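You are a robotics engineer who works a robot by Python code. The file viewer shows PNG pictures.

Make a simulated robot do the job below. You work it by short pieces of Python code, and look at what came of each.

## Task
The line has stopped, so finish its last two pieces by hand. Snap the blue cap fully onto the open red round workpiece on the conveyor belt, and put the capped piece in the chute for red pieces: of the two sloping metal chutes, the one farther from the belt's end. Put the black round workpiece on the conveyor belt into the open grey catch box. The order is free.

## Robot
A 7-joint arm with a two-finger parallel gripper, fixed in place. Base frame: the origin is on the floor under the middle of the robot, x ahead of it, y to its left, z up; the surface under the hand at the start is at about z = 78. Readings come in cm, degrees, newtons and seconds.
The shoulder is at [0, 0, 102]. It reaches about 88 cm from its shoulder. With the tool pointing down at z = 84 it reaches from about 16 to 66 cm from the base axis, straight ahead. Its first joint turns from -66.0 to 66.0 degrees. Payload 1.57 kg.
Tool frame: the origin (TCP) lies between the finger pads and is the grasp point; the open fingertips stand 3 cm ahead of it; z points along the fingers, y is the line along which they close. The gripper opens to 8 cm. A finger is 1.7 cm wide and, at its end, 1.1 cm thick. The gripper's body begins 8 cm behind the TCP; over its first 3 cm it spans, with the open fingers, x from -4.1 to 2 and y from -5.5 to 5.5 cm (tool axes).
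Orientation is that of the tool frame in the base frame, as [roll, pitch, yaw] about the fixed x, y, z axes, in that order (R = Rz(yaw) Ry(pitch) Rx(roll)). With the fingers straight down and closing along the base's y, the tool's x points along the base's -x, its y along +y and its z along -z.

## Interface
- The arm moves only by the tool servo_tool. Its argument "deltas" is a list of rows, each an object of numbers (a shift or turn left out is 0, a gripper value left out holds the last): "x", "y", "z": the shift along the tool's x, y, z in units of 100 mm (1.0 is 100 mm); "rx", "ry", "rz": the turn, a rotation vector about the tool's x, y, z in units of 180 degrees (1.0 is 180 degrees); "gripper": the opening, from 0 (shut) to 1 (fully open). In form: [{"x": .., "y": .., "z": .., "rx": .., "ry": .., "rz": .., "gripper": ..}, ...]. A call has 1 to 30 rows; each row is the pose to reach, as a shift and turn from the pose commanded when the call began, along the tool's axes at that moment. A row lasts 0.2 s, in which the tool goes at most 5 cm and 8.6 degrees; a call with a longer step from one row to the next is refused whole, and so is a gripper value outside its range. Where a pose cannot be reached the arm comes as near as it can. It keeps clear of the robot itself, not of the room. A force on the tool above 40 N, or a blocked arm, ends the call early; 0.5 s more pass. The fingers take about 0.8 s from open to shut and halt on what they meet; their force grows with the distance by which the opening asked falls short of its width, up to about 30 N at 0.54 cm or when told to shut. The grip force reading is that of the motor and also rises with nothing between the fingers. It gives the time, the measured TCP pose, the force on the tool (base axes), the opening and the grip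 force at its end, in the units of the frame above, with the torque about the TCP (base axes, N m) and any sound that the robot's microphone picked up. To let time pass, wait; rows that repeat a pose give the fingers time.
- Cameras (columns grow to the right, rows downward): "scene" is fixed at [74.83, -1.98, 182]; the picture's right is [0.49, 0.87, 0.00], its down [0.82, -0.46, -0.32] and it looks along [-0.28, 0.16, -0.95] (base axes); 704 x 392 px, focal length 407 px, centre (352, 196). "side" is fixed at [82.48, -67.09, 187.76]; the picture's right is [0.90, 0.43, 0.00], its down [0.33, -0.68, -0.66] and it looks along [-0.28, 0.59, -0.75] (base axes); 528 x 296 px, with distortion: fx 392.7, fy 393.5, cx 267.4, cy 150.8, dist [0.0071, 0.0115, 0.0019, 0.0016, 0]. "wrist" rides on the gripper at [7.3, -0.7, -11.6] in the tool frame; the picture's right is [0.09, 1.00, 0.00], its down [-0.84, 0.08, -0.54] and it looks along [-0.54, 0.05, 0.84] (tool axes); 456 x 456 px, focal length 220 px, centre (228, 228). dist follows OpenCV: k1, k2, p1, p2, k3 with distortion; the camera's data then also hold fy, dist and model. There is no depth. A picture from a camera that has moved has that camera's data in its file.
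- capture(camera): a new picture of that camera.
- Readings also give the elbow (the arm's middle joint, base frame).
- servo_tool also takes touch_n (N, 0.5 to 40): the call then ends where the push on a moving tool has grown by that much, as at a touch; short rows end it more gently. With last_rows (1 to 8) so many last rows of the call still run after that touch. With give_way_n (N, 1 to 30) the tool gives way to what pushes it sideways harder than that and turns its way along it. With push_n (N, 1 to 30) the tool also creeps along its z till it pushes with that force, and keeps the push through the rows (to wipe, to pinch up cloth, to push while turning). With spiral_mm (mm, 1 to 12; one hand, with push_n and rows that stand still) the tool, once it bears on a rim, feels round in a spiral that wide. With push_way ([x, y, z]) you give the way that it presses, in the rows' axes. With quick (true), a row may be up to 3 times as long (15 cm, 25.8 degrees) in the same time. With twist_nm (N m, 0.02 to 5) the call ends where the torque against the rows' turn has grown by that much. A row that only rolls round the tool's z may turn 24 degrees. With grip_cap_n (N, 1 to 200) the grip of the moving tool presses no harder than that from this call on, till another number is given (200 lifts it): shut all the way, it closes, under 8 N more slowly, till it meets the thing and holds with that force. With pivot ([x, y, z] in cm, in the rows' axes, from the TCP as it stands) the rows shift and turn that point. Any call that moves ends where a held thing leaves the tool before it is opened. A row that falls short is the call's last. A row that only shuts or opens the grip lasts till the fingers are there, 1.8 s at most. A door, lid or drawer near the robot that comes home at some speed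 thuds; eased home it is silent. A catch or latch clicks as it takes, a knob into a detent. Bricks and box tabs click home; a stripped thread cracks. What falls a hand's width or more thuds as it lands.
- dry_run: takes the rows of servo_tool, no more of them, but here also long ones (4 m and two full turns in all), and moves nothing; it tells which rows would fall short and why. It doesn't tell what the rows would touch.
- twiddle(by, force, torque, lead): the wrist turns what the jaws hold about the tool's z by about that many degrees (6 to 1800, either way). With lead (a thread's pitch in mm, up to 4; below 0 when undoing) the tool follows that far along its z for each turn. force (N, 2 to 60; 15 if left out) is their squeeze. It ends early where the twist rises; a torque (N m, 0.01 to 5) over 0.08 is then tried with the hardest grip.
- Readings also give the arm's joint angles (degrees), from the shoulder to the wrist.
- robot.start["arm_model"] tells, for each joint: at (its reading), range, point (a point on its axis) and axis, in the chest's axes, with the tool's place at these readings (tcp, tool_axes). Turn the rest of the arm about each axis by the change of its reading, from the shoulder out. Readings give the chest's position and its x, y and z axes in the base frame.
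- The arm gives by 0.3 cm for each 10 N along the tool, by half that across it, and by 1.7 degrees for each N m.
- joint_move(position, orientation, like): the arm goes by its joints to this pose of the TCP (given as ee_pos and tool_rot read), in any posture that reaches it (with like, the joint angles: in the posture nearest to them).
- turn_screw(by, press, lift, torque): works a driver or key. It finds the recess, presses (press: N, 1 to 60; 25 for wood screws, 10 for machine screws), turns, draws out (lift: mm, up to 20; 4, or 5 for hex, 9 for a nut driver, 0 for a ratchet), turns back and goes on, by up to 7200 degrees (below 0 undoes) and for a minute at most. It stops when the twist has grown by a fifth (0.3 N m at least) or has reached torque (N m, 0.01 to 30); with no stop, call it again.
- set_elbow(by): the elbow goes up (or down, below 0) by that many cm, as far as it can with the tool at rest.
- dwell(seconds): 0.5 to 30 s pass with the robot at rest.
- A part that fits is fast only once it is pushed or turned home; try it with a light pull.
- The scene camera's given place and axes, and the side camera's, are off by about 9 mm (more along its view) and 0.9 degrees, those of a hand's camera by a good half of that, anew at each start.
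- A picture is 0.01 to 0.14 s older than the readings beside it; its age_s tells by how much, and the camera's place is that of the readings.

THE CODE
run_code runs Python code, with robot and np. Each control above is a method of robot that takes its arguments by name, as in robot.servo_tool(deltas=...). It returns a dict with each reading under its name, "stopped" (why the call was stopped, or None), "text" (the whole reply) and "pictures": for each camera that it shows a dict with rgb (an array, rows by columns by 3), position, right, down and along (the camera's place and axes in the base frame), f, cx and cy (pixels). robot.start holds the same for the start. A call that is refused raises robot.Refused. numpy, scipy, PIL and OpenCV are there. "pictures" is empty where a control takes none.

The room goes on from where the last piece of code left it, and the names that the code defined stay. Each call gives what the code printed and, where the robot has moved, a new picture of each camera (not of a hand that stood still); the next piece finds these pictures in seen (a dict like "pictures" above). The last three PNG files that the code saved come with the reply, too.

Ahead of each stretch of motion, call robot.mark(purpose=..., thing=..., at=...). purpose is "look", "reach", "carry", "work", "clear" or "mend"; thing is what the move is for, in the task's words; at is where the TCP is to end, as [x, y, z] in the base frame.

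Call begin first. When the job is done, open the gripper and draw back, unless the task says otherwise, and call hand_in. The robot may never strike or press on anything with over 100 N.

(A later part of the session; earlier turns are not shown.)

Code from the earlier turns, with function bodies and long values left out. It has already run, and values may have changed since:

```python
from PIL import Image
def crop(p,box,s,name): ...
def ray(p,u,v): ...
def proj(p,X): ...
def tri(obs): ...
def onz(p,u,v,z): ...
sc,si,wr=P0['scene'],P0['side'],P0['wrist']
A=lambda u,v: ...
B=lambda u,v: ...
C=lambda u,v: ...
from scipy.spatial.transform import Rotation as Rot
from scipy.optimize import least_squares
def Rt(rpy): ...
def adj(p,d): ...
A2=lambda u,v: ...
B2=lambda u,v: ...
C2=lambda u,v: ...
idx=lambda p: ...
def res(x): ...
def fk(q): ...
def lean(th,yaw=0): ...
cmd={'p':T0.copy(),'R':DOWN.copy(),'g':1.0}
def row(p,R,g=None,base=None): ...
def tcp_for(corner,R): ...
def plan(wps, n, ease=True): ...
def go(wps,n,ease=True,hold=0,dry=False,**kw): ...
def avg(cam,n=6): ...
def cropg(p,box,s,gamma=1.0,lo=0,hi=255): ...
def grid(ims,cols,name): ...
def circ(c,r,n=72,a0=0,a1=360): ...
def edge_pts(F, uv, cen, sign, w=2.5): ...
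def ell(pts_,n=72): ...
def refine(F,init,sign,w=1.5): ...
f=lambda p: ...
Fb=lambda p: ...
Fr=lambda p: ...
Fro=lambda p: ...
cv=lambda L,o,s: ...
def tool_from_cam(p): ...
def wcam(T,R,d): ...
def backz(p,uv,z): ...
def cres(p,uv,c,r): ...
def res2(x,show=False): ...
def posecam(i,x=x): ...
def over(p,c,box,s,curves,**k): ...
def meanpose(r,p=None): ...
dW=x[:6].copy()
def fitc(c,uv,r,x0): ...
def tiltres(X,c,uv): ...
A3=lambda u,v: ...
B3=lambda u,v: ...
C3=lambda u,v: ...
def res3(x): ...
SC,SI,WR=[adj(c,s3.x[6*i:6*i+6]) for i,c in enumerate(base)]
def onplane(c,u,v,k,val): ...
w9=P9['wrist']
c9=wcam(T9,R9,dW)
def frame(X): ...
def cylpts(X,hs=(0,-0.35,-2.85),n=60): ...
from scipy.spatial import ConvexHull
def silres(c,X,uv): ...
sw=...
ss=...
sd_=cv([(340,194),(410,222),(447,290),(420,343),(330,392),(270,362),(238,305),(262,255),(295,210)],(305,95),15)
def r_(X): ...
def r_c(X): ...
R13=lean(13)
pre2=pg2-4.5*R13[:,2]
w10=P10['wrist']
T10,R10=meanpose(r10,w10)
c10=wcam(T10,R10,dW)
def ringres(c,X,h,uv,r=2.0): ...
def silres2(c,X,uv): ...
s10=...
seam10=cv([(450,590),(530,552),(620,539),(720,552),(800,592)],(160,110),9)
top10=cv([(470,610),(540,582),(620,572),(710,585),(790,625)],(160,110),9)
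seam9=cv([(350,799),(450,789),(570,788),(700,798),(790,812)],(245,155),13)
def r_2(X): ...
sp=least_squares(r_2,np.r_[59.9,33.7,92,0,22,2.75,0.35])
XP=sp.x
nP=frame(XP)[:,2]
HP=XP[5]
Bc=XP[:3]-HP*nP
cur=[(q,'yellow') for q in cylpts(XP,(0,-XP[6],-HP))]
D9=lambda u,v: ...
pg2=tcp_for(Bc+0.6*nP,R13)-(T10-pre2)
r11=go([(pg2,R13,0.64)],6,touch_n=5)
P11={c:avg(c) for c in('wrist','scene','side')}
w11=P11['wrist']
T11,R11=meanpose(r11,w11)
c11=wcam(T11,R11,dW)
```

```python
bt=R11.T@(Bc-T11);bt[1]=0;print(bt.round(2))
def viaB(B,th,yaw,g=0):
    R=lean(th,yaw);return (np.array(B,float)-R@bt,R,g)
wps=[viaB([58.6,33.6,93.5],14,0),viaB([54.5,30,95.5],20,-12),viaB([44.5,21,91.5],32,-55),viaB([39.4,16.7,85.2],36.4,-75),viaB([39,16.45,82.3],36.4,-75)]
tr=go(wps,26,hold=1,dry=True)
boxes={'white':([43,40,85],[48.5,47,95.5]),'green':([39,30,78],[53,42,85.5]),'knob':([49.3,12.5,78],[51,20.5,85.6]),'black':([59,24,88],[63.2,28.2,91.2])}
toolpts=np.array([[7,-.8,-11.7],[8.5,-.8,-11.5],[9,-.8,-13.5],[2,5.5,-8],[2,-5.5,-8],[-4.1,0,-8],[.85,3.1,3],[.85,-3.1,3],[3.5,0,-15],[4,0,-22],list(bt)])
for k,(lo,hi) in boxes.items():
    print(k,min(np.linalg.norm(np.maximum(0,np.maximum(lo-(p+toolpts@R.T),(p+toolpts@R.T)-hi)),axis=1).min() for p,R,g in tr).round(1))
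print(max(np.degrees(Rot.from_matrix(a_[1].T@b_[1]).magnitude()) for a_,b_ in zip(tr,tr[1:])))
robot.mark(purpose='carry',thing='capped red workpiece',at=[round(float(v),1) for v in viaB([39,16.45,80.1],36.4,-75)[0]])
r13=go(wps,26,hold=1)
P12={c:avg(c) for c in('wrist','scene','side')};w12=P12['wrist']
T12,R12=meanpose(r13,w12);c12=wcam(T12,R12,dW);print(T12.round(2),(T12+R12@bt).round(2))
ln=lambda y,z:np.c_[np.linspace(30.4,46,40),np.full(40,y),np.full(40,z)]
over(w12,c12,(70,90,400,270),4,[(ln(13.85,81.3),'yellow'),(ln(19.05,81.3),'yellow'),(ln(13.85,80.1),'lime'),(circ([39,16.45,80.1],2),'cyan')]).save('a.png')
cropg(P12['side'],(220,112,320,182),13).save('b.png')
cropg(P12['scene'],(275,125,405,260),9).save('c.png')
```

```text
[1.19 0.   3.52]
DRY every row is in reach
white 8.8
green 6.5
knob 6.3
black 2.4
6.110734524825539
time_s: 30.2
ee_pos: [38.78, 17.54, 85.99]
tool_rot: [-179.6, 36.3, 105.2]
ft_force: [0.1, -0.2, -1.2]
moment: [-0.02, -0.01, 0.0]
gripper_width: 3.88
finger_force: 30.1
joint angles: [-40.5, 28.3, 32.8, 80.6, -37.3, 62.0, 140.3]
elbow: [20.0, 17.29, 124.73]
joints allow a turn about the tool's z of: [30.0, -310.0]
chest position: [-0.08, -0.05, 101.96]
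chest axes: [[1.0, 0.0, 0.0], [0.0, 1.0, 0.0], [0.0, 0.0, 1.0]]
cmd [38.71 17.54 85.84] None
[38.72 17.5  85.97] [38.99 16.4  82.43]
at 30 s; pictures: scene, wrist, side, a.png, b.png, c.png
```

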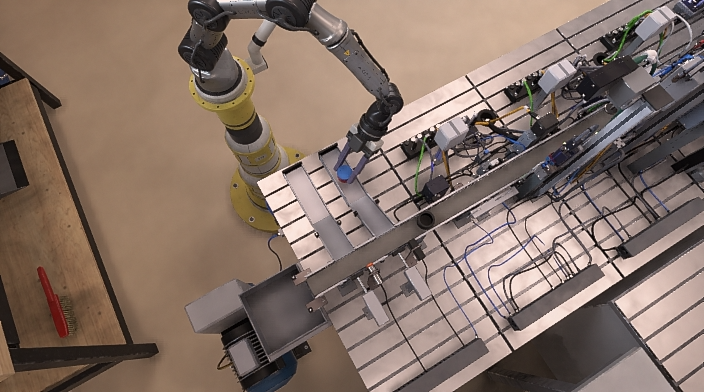

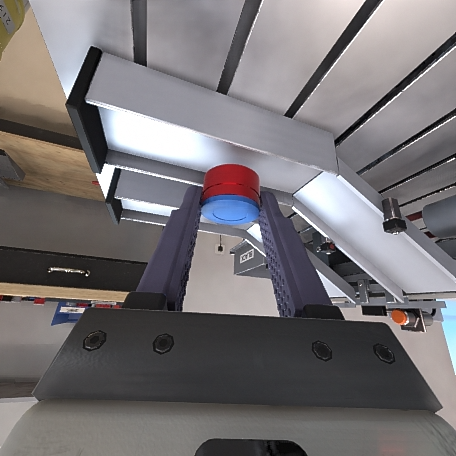

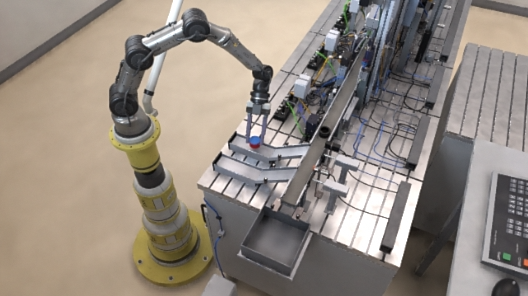

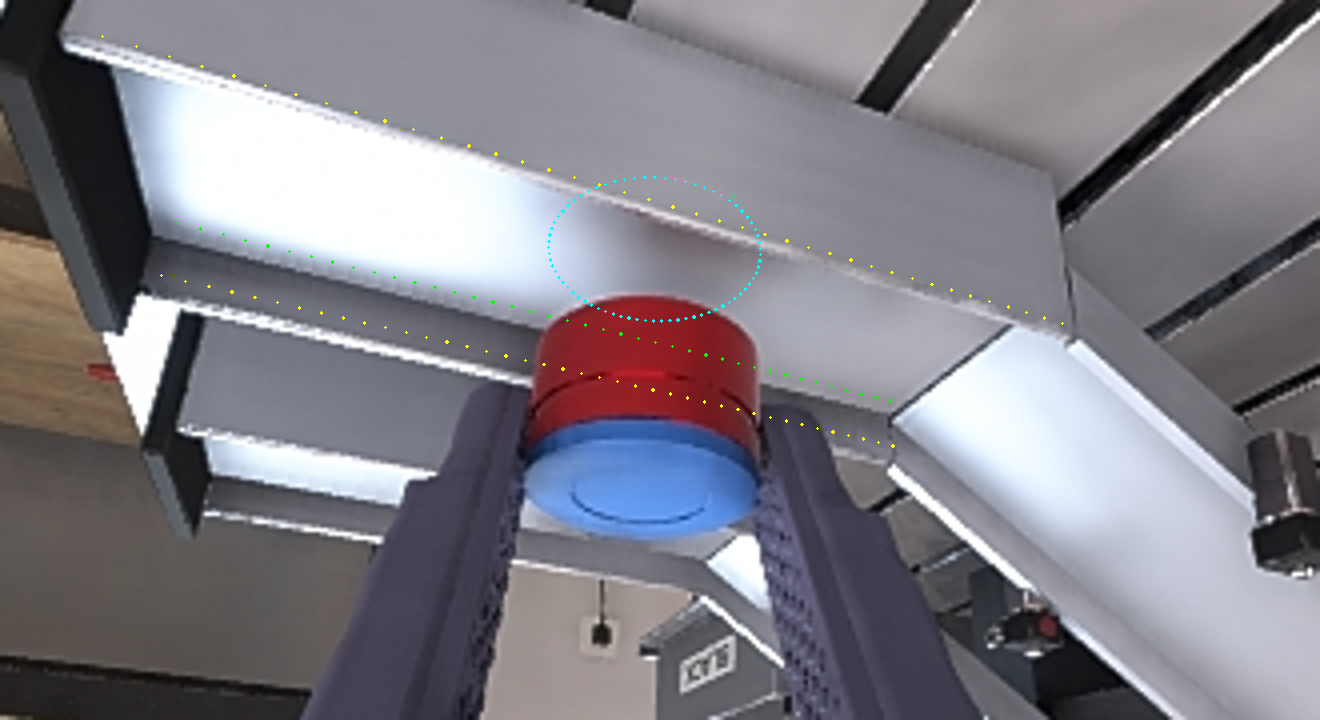

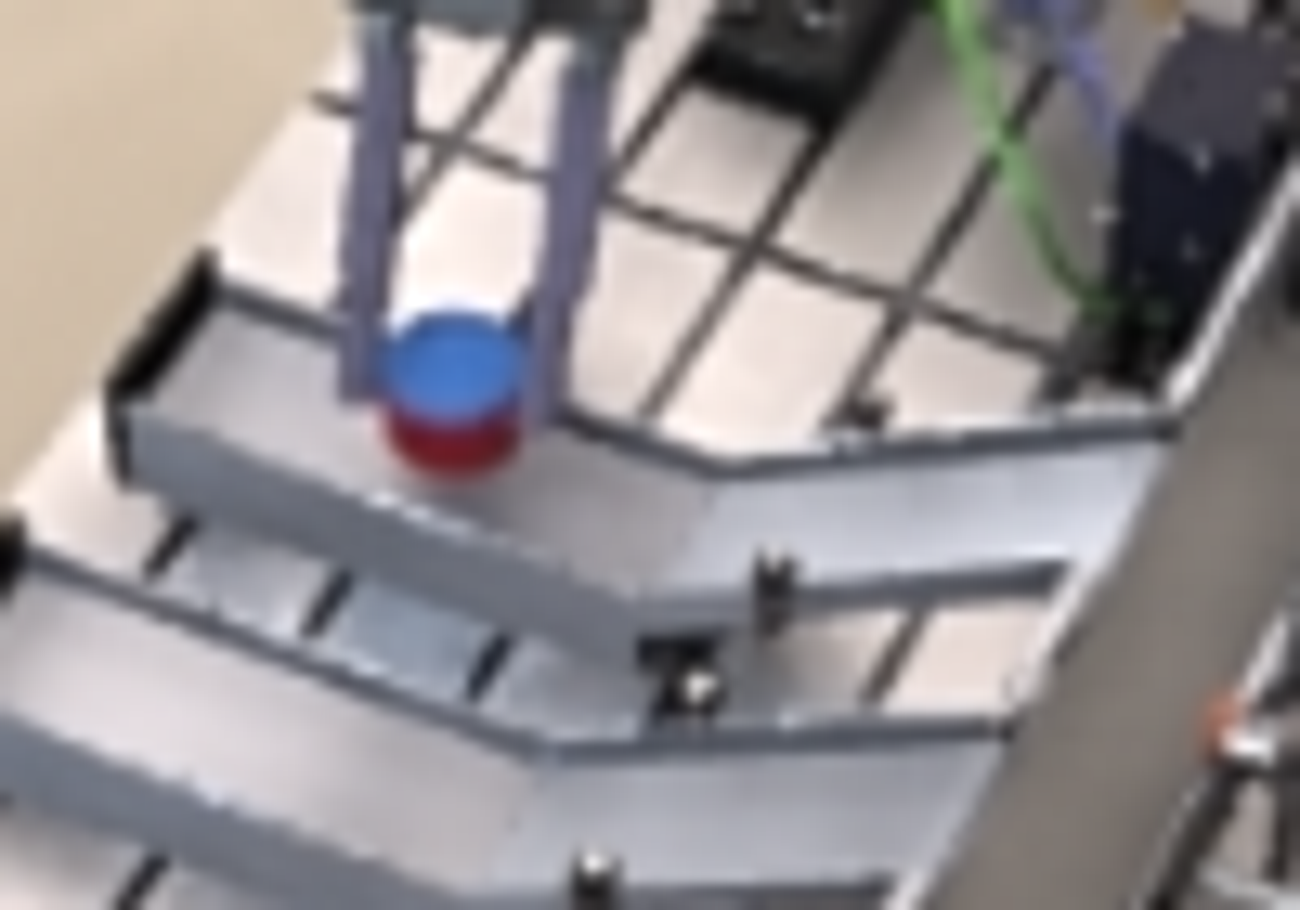

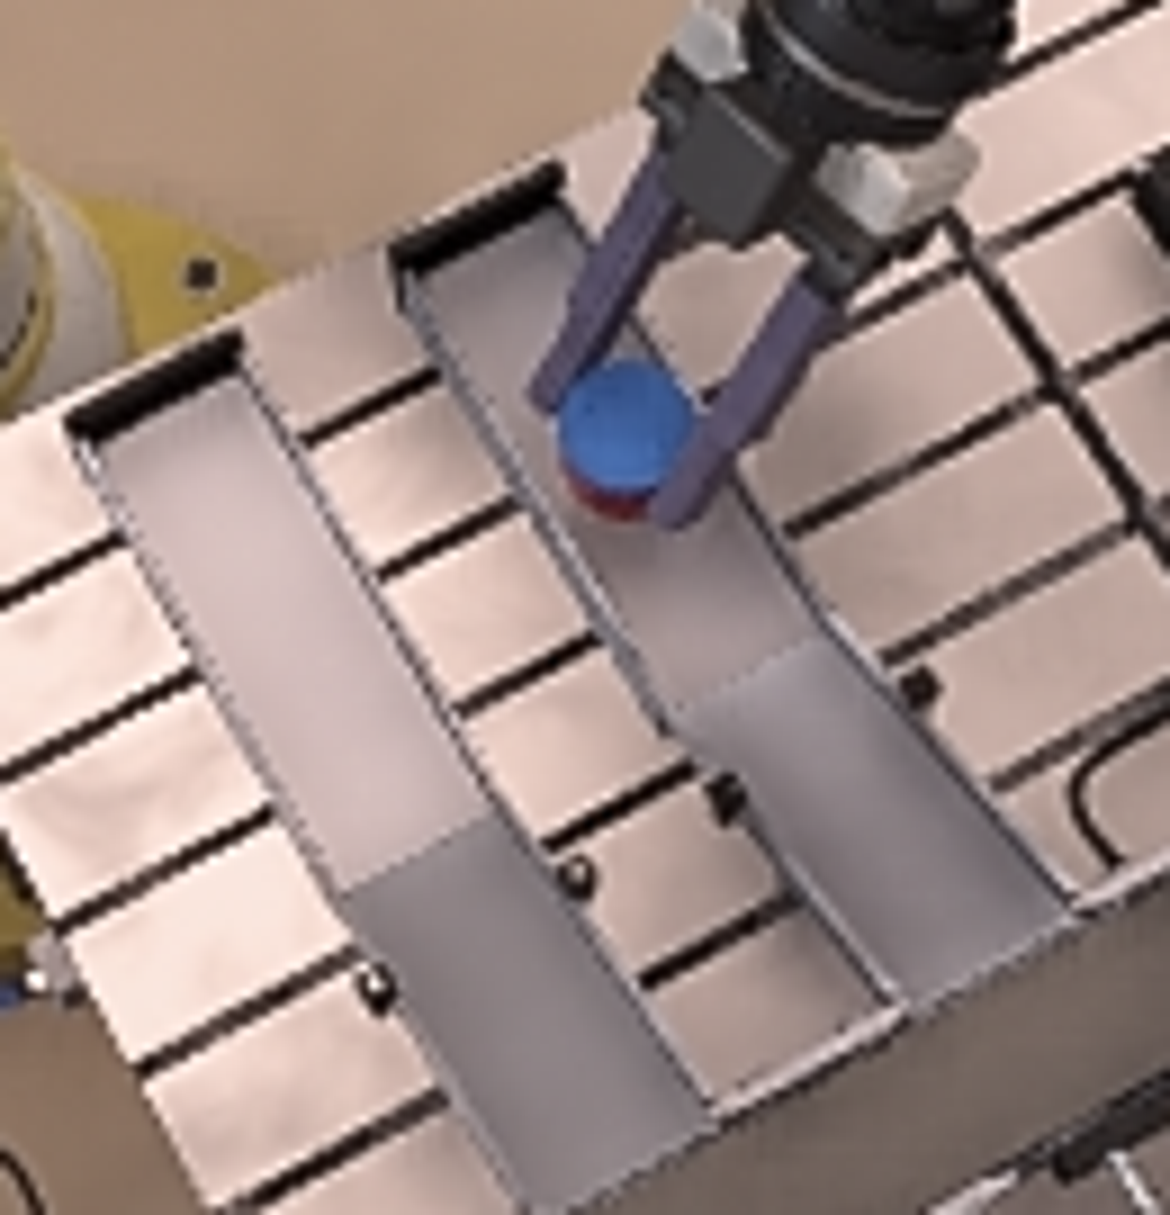

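```python
D12=lambda u,v:(c12,70+u/4,90+v/4)
print('knee top L',tri([D12(890,466),(WR,*C3(638,724)[1:]),(SC,*A3(670,620)[1:])]))
print('knee top R',tri([D12(1070,337),(SC,*A3(822,530)[1:])]))
print('knee floor L',tri([D12(892,420),(WR,*C3(655,720)[1:])]))
print('end top L',tri([D12(138,294),(WR,50+74.5,90+17.0)]))
print('end top R',tri([D12(62,40),(WR,50+106,90+19.0)]))
print('end floor L',tri([D12(151,235),(WR,50+78.5,90+16.5)]))
```

```text
knee top L (array([45.98, 13.71, 81.61]), [0.14, 0.23, 0.18])
knee top R (array([46.03, 19.04, 81.61]), [0.08, 0.08])
knee floor L (array([45.99, 13.87, 80.62]), [0.0, 0.0])
end top L (array([30.29, 13.98, 81.94]), [0.13, 0.13])
end top R (array([30.19, 19.36, 81.88]), [0.05, 0.05])
end floor L (array([30.28, 14.26, 80.84]), [0.12, 0.12])
at 30 s; pictures: none, as the robot has not moved
```

```python
Rp=lean(36.4,-75);ptop=cmd['p'].copy()
robot.mark(purpose='carry',thing='capped red workpiece',at=[round(float(v),1) for v in ptop-[0,0,1.95]])
r14=go([(ptop-[0,0,2.6],Rp,0)],9,ease=False,touch_n=3)
P13={c:avg(c) for c in('wrist','scene','side')};w13=P13['wrist']
T13,R13m=meanpose(r14,w13);print(T13.round(2),(T13+R13m@bt).round(2))
cropg(w13,(70,90,400,270),4).save('a.png')
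cropg(P13['scene'],(275,125,405,260),9).save('c.png')
```

```text
time_s: 32.3
ee_pos: [38.88, 17.36, 84.06]
tool_rot: [-179.8, 36.4, 105.3]
ft_force: [-0.8, 0.3, 0.4]
moment: [-0.01, -0.01, 0.01]
gripper_width: 3.88
finger_force: 30.0
joint angles: [-40.4, 30.0, 33.9, 79.8, -38.0, 60.3, 141.7]
elbow: [20.44, 17.28, 123.82]
joints allow a turn about the tool's z of: [30.0, -310.0]
chest position: [-0.08, -0.05, 101.96]
chest axes: [[1.0, 0.0, 0.0], [0.0, 1.0, 0.0], [0.0, 0.0, 1.0]]
stopped in row 8: the force on the tool changed by as much as was asked; the commanded pose now lies on the row's line, as far along as the tool got
cmd [38.88 17.36 84.06] stopped in row 8: the force on the tool changed by as much as was asked; the commanded pose now lies on the row's line, as far along as the tool got
[38.78 17.42 84.1 ] [39.06 16.32 80.56]
at 32 s; pictures: scene, wrist, side, a.png, c.png
```

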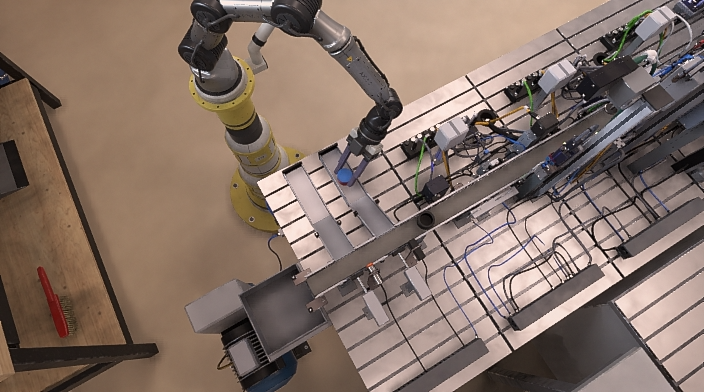

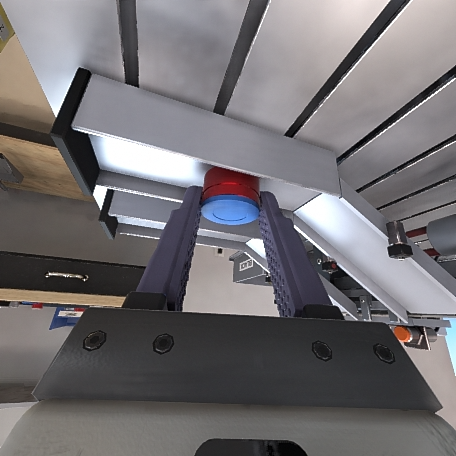

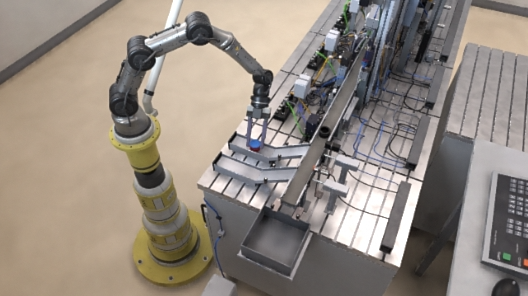

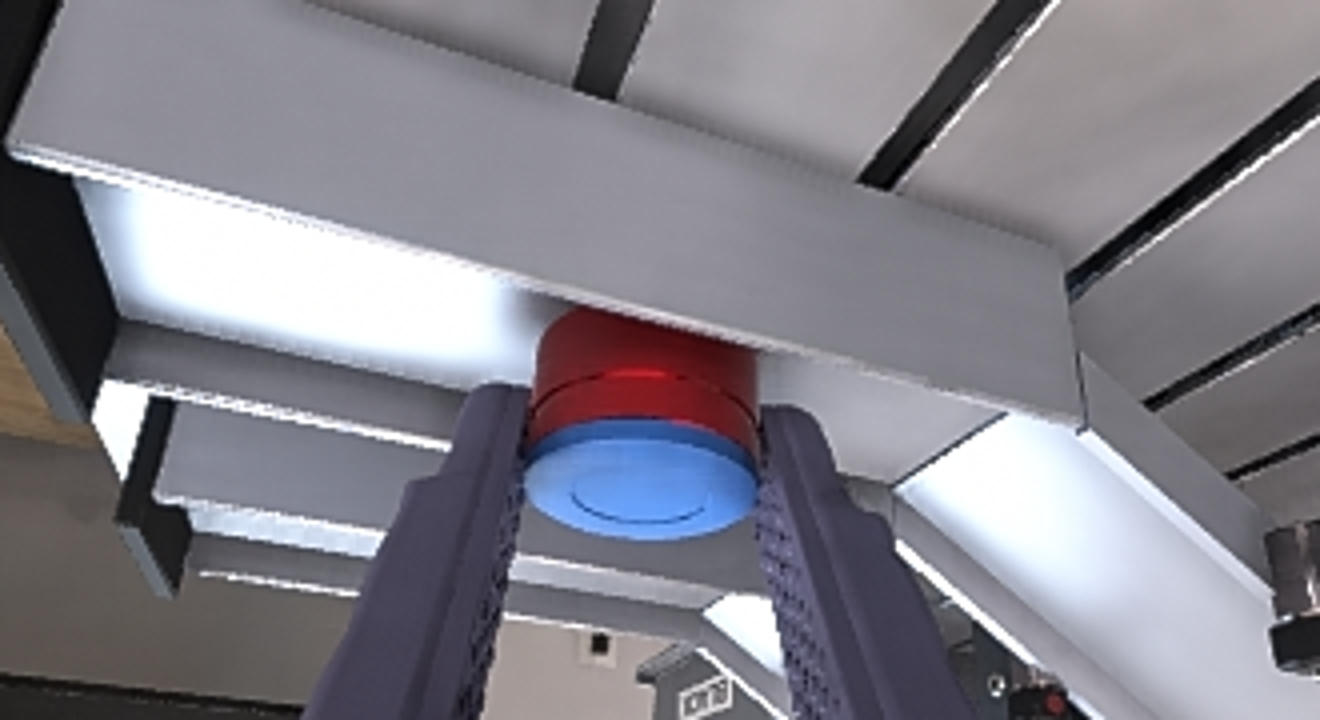

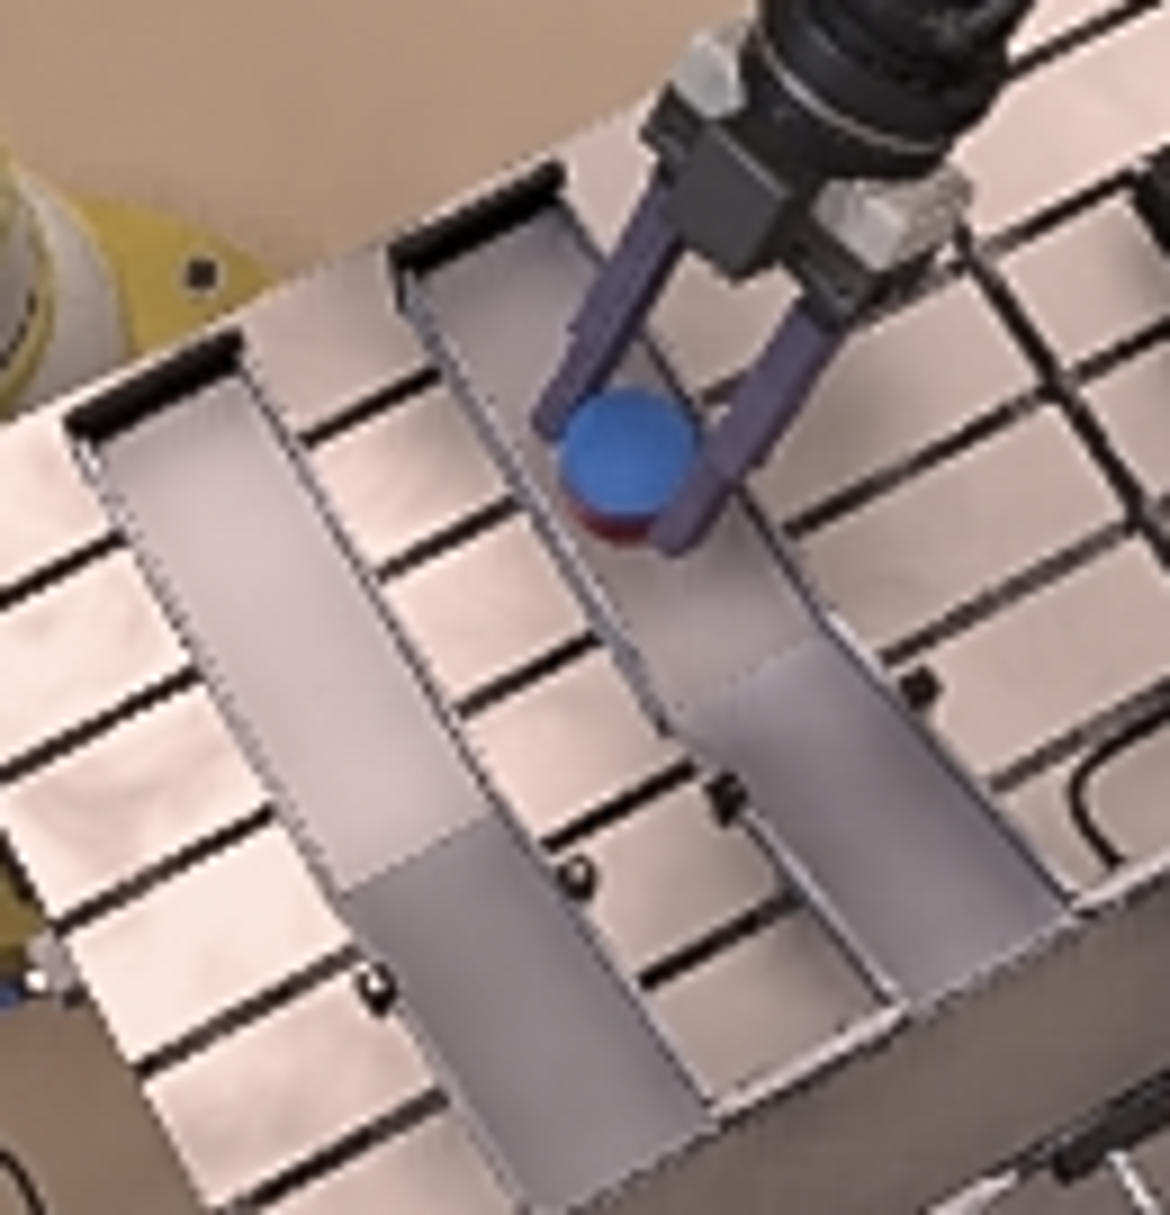

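```python
cmd.update(p=np.array([ptop[0],ptop[1],84.06]),R=Rp)
R8=lean(8);pb=tcp_for([60.32,26.07,89.3],R8);preb=pb-4.0*R8[:,2];print(pb.round(2),preb.round(2))
robot.mark(purpose='clear',thing='capped red workpiece',at=[round(float(v),1) for v in cmd['p']])
r15=robot.servo_tool(deltas=[{'gripper':0.68}]);cmd['g']=0.68;print(r15['gripper_width'],r15['ft_force'],r15['stopped'])
robot.mark(purpose='reach',thing='black round workpiece',at=[round(float(v),1) for v in pb])
wps=[(np.array([38.6,18.3,88.6]),Rp,0.68),(np.array([44.5,21.3,95.5]),lean(27,-50),0.72),(np.array([56,25.2,98.6]),lean(12,-9),0.72),(preb,R8,0.72)]
r16=go(wps,20,hold=1)
P14={c:avg(c) for c in('wrist','scene','side')};w14=P14['wrist']
T14,R14=meanpose(r16,w14);c14=wcam(T14,R14,dW);print(T14.round(2))
over(w14,c14,(160,110,300,230),8,[(circ([61.05,26.07,91.03],2),'yellow'),(circ([61.05,26.07,91.03],1.46),'yellow')],gamma=0.7).save('a.png')
grid([cropg(P14['side'],(225,125,285,175),11),cropg(P14['scene'],(315,145,385,205),9)],2,'b.png')
# box floor
print('box floor',onplane(SI,232+385/12,195+240/12,1,-5.7),onplane(SI,232+700/12,195+970/12,1,-20.9),onplane(WR,815/12,185+228/12,1,-5.48))
print('knobs',tri([(SI,232+487/12,195+128/12),(SC,230+635/10,255+222/10),(WR,403/12,185+675/12)]),tri([(SI,232+790/12,195+248/12),(SC,230+806/10,255+547/10),(WR,572/12,185+1020/12)]))
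```

```text
[60.74 26.07 92.39] [60.19 26.07 96.35]
5.5 [0.0, -0.1, 0.2] None
time_s: 37.2
ee_pos: [60.32, 25.93, 96.38]
tool_rot: [-179.9, 8.1, 179.8]
ft_force: [0.0, 0.2, 0.0]
moment: [-0.01, 0.0, -0.01]
gripper_width: 5.78
finger_force: 0.1
joint angles: [-24.4, 60.5, 0.7, 32.7, -3.4, 78.8, 24.9]
elbow: [30.64, 14.07, 117.38]
joints allow a turn about the tool's z of: [140.0, -190.0]
chest position: [-0.08, -0.05, 101.96]
chest axes: [[1.0, 0.0, 0.0], [0.0, 1.0, 0.0], [0.0, 0.0, 1.0]]
cmd [60.19 26.07 96.35] None
[60.27 25.93 96.45]
box floor [53.43 -5.7  77.25] [ 69.3  -20.9   77.51] [53.54 -5.48 76.8 ]
knobs (array([56.99, -7.27, 87.59]), [0.15, 0.22, 0.13]) (array([65.28, -7.22, 87.65]), [0.09, 0.14, 0.15])
at 37 s; pictures: scene, wrist, side, a.png, b.png
```

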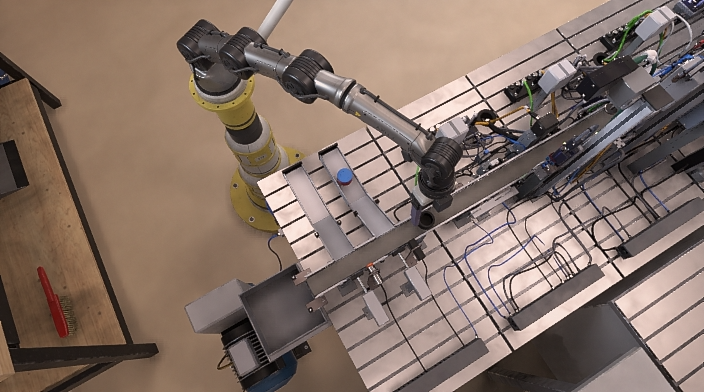

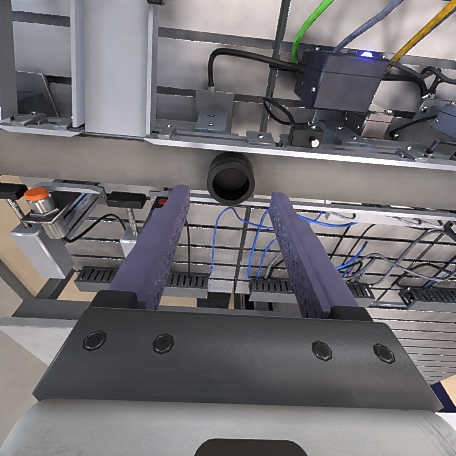

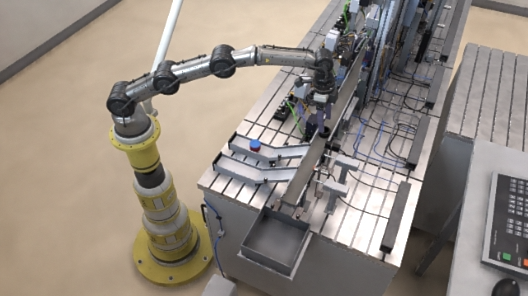

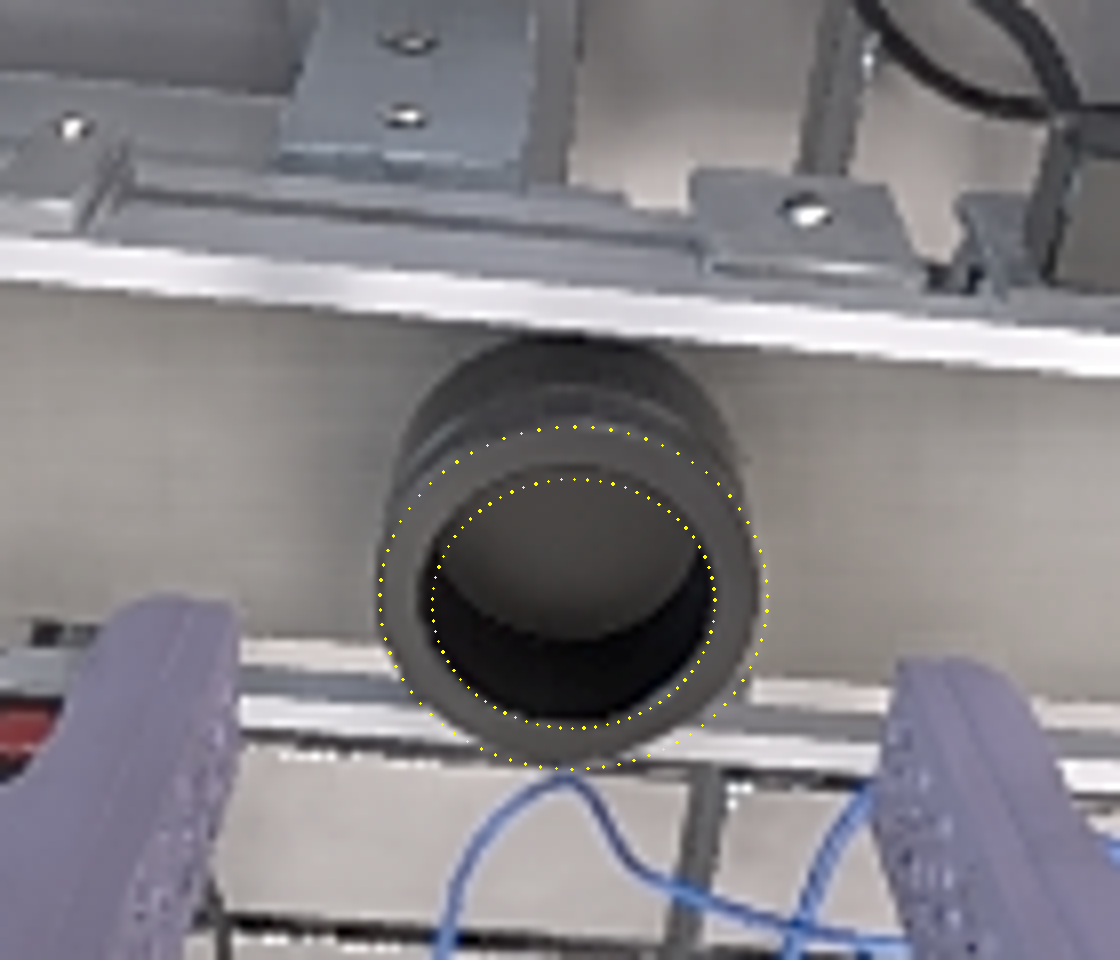

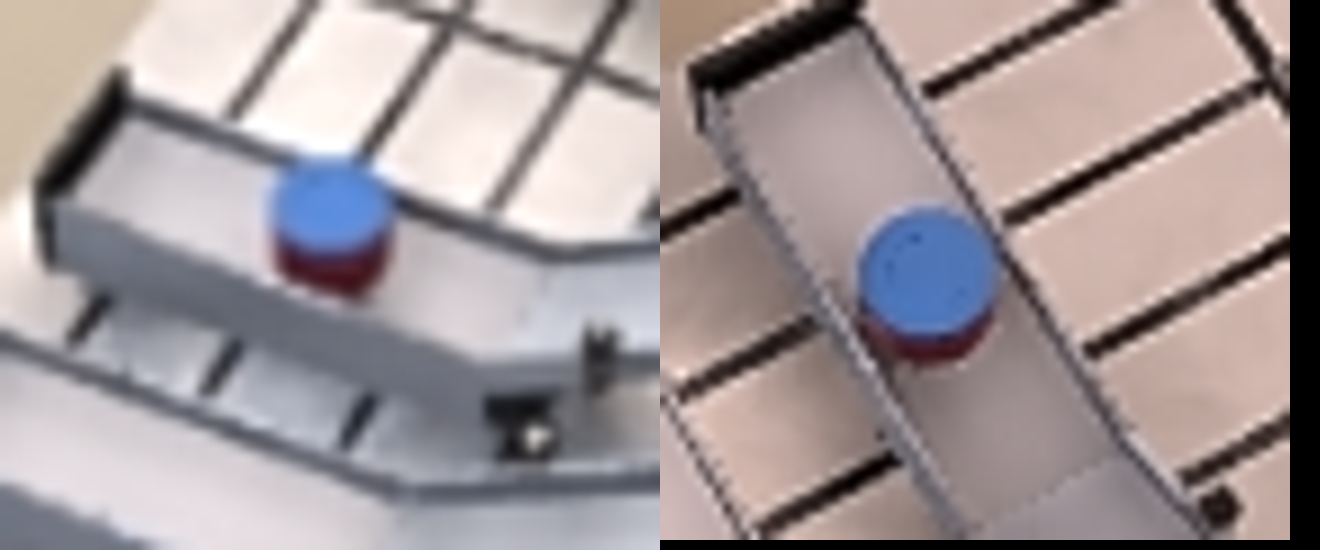

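```python
pb2=pb+[-0.17,0.05,-0.05]
robot.mark(purpose='reach',thing='black round workpiece',at=[round(float(v),1) for v in pb2])
r17=go([(pb2,R8,0.64)],6)
if r17['stopped'] is None:
    r18=robot.servo_tool(deltas=[{'gripper':0.0}]);cmd['g']=0.0;print(r18['text'])
P15={c:avg(c) for c in('wrist',)};w15=P15['wrist']
cropg(w15,(160,140,300,260),8,0.7).save('a.png')
```

```text
time_s: 38.8
ee_pos: [60.61, 26.04, 92.47]
tool_rot: [-179.8, 8.1, 179.7]
ft_force: [-0.5, -0.5, 0.5]
moment: [-0.02, -0.01, -0.01]
gripper_width: 5.19
finger_force: 0.0
joint angles: [-24.4, 60.5, 3.8, 35.7, -3.5, 72.7, 25.4]
elbow: [30.84, 14.18, 116.72]
joints allow a turn about the tool's z of: [140.0, -190.0]
chest position: [-0.08, -0.05, 101.96]
chest axes: [[1.0, 0.0, 0.0], [0.0, 1.0, 0.0], [0.0, 0.0, 1.0]]
cmd [60.57 26.12 92.34] None
time_s: 39.8
ee_pos: [60.53, 26.03, 92.34]
tool_rot: [-179.8, 8.1, 179.8]
ft_force: [-0.1, 0.7, 0.6]
mean force: [0.04, 0.18, -0.05]
moment: [0.02, 0.0, 0.01]
gripper_width: 3.88
finger_force: 30.1
joint angles: [-24.4, 60.5, 3.9, 35.8, -3.6, 72.5, 25.4]
elbow: [31.14, 13.97, 116.49]
joints allow a turn about the tool's z of: [140.0, -190.0]
chest position: [-0.08, -0.05, 101.96]
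chest axes: [[1.0, 0.0, 0.0], [0.0, 1.0, 0.0], [0.0, 0.0, 1.0]]
at 40 s; pictures: scene, wrist, side, a.png
```

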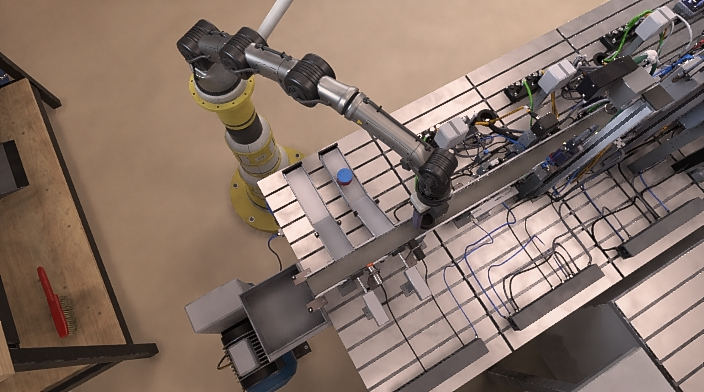

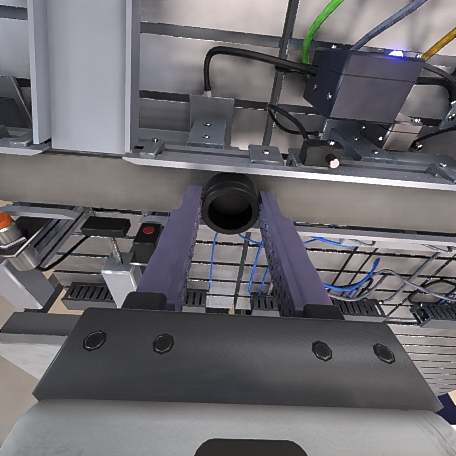

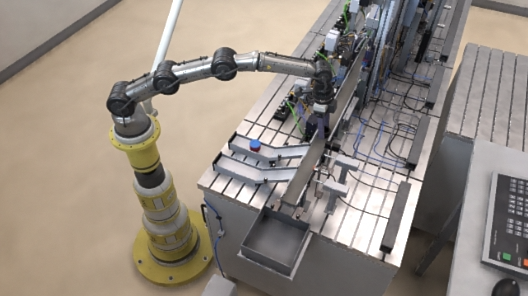

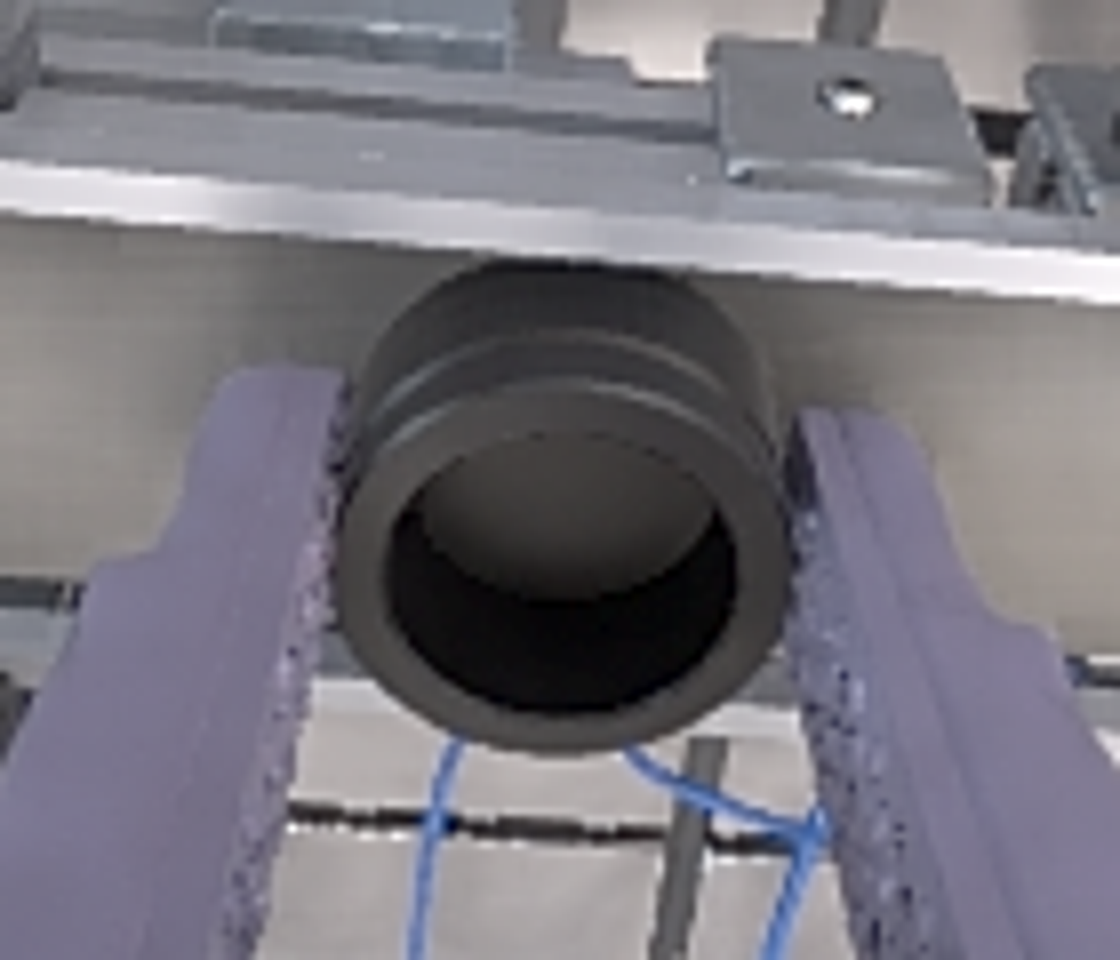

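```python
robot.mark(purpose='carry',thing='black round workpiece',at=[60.7,-14.3,81.0])
wps=[(pb2+[-0.05,-0.2,3.0],R8,0),(np.array([60.3,21.5,98.0]),R8,0),(np.array([60.5,-7.5,97.3]),R8,0),(np.array([60.7,-13.8,91.5]),R8,0),(np.array([60.7,-14.3,82.8]),R8,0)]
r19=go(wps,26)
if r19['stopped'] is None:
    r20=go([(np.array([60.7,-14.3,79.9]),R8,0)],9,ease=False,touch_n=3)
P16={c:avg(c) for c in('wrist','scene','side')};w16=P16['wrist']
cropg(w16,(60,40,400,320),3,0.7).save('a.png')
cropg(P16['side'],(232,175,332,285),9).save('b.png')
```

```text
time_s: 45.5
ee_pos: [60.63, -14.43, 82.74]
tool_rot: [-179.9, 8.1, 179.8]
ft_force: [-0.1, -0.4, 0.2]
moment: [0.04, 0.01, 0.03]
gripper_width: 3.88
finger_force: 29.6
joint angles: [14.0, 52.4, 16.4, 52.2, 2.4, 51.1, -15.2]
elbow: [31.86, -7.45, 117.21]
joints allow a turn about the tool's z of: [180.0, -150.0]
chest position: [-0.08, -0.05, 101.96]
chest axes: [[1.0, 0.0, 0.0], [0.0, 1.0, 0.0], [0.0, 0.0, 1.0]]
cmd [ 60.7 -14.3  82.8] None
time_s: 47.6
ee_pos: [60.77, -14.35, 80.92]
tool_rot: [-179.8, 8.1, 179.8]
ft_force: [-0.2, -0.5, -0.2]
moment: [-0.01, -0.01, 0.0]
gripper_width: 3.88
finger_force: 30.3
joint angles: [14.0, 54.3, 16.9, 51.3, 2.5, 49.6, -15.3]
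elbow: [32.29, -8.14, 116.07]
joints allow a turn about the tool's z of: [180.0, -150.0]
chest position: [-0.08, -0.05, 101.96]
chest axes: [[1.0, 0.0, 0.0], [0.0, 1.0, 0.0], [0.0, 0.0, 1.0]]
stopped in row 8: the force on the tool changed by as much as was asked; the commanded pose now lies on the row's line, as far along as the tool got
cmd [ 60.77 -14.35  80.92] stopped in row 8: the force on the tool changed by as much as was asked; the commanded pose now lies on the row's line, as far along as the tool got
at 48 s; pictures: scene, wrist, side, a.png, b.png
```

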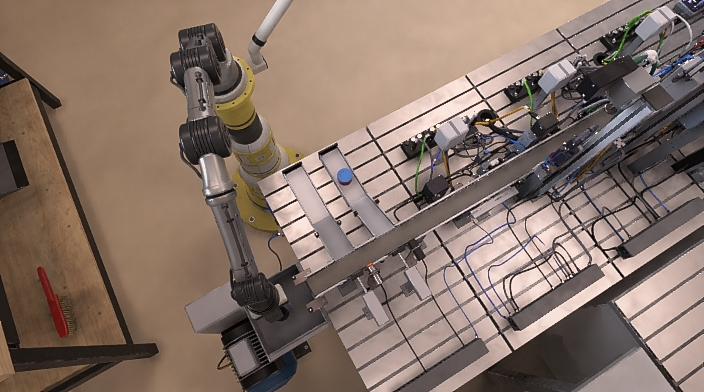

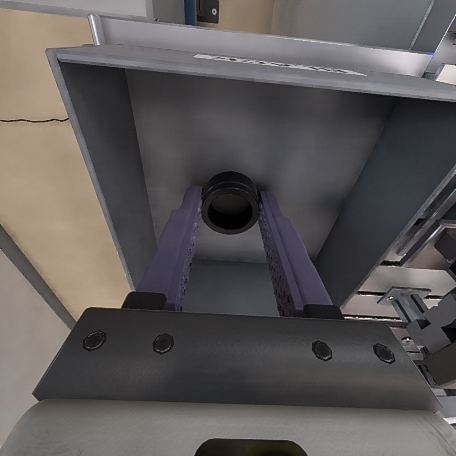

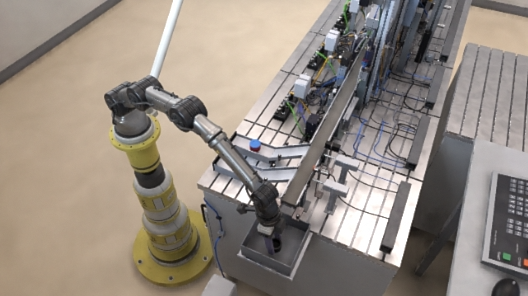

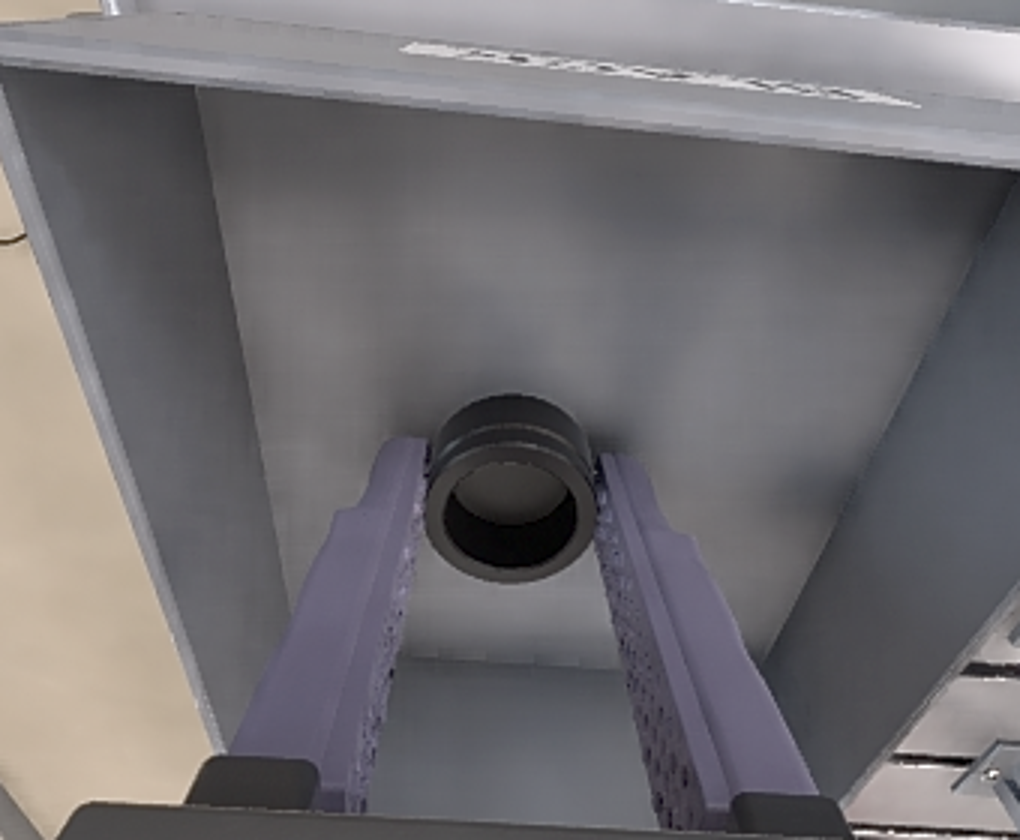

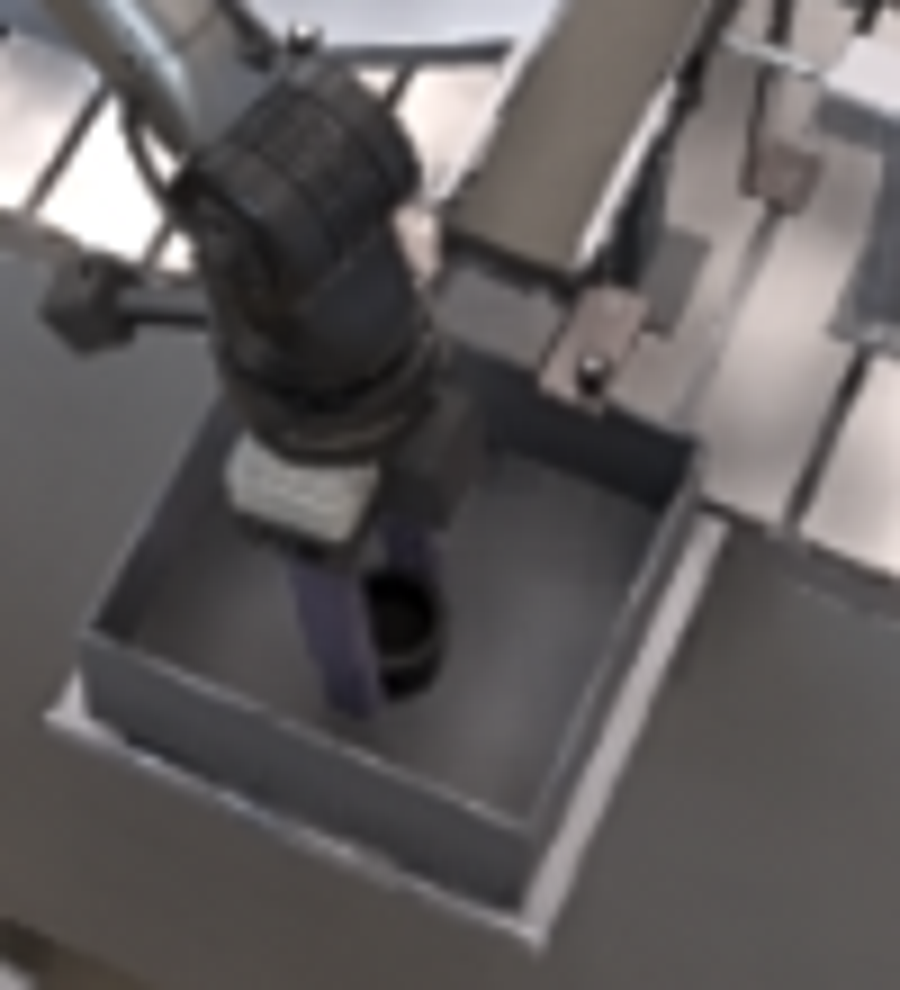

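```python
cmd.update(p=np.array([60.7,-14.3,80.92]),R=R8)
robot.mark(purpose='clear',thing='black round workpiece',at=[52.0,-14.3,101.0])
r21=robot.servo_tool(deltas=[{'gripper':0.68}]);cmd['g']=0.68
r22=go([(np.array([60.3,-14.3,89.0]),R8,0.72),(np.array([52,-14.3,101.0]),lean(0),1.0)],12,hold=1)
P17={c:avg(c) for c in('wrist','scene','side')}
cropg(P17['scene'],(220,110,540,370),4).save('a.png')
cropg(P17['side'],(190,70,400,290),5).save('b.png')
dd=np.abs(f(P17['scene'])-f(sc)).max(2);Image.fromarray(np.clip(dd*2.5,0,255).astype(np.uint8)).resize((1408,784)).save('c.png')
```

```text
time_s: 50.8
ee_pos: [52.0, -14.28, 101.17]
tool_rot: [179.8, 0.3, 179.9]
ft_force: [0.5, 0.5, 0.2]
moment: [0.03, 0.02, 0.06]
gripper_width: 7.98
finger_force: 0.0
joint angles: [15.4, 33.2, 11.6, 61.4, 0.1, 73.6, -15.3]
elbow: [24.21, -6.55, 128.56]
joints allow a turn about the tool's z of: [180.0, -150.0]
chest position: [-0.08, -0.05, 101.96]
chest axes: [[1.0, 0.0, 0.0], [0.0, 1.0, 0.0], [0.0, 0.0, 1.0]]
cmd [ 52.  -14.3 101. ] None
at 51 s; pictures: scene, wrist, side, a.png, b.png, c.png
```

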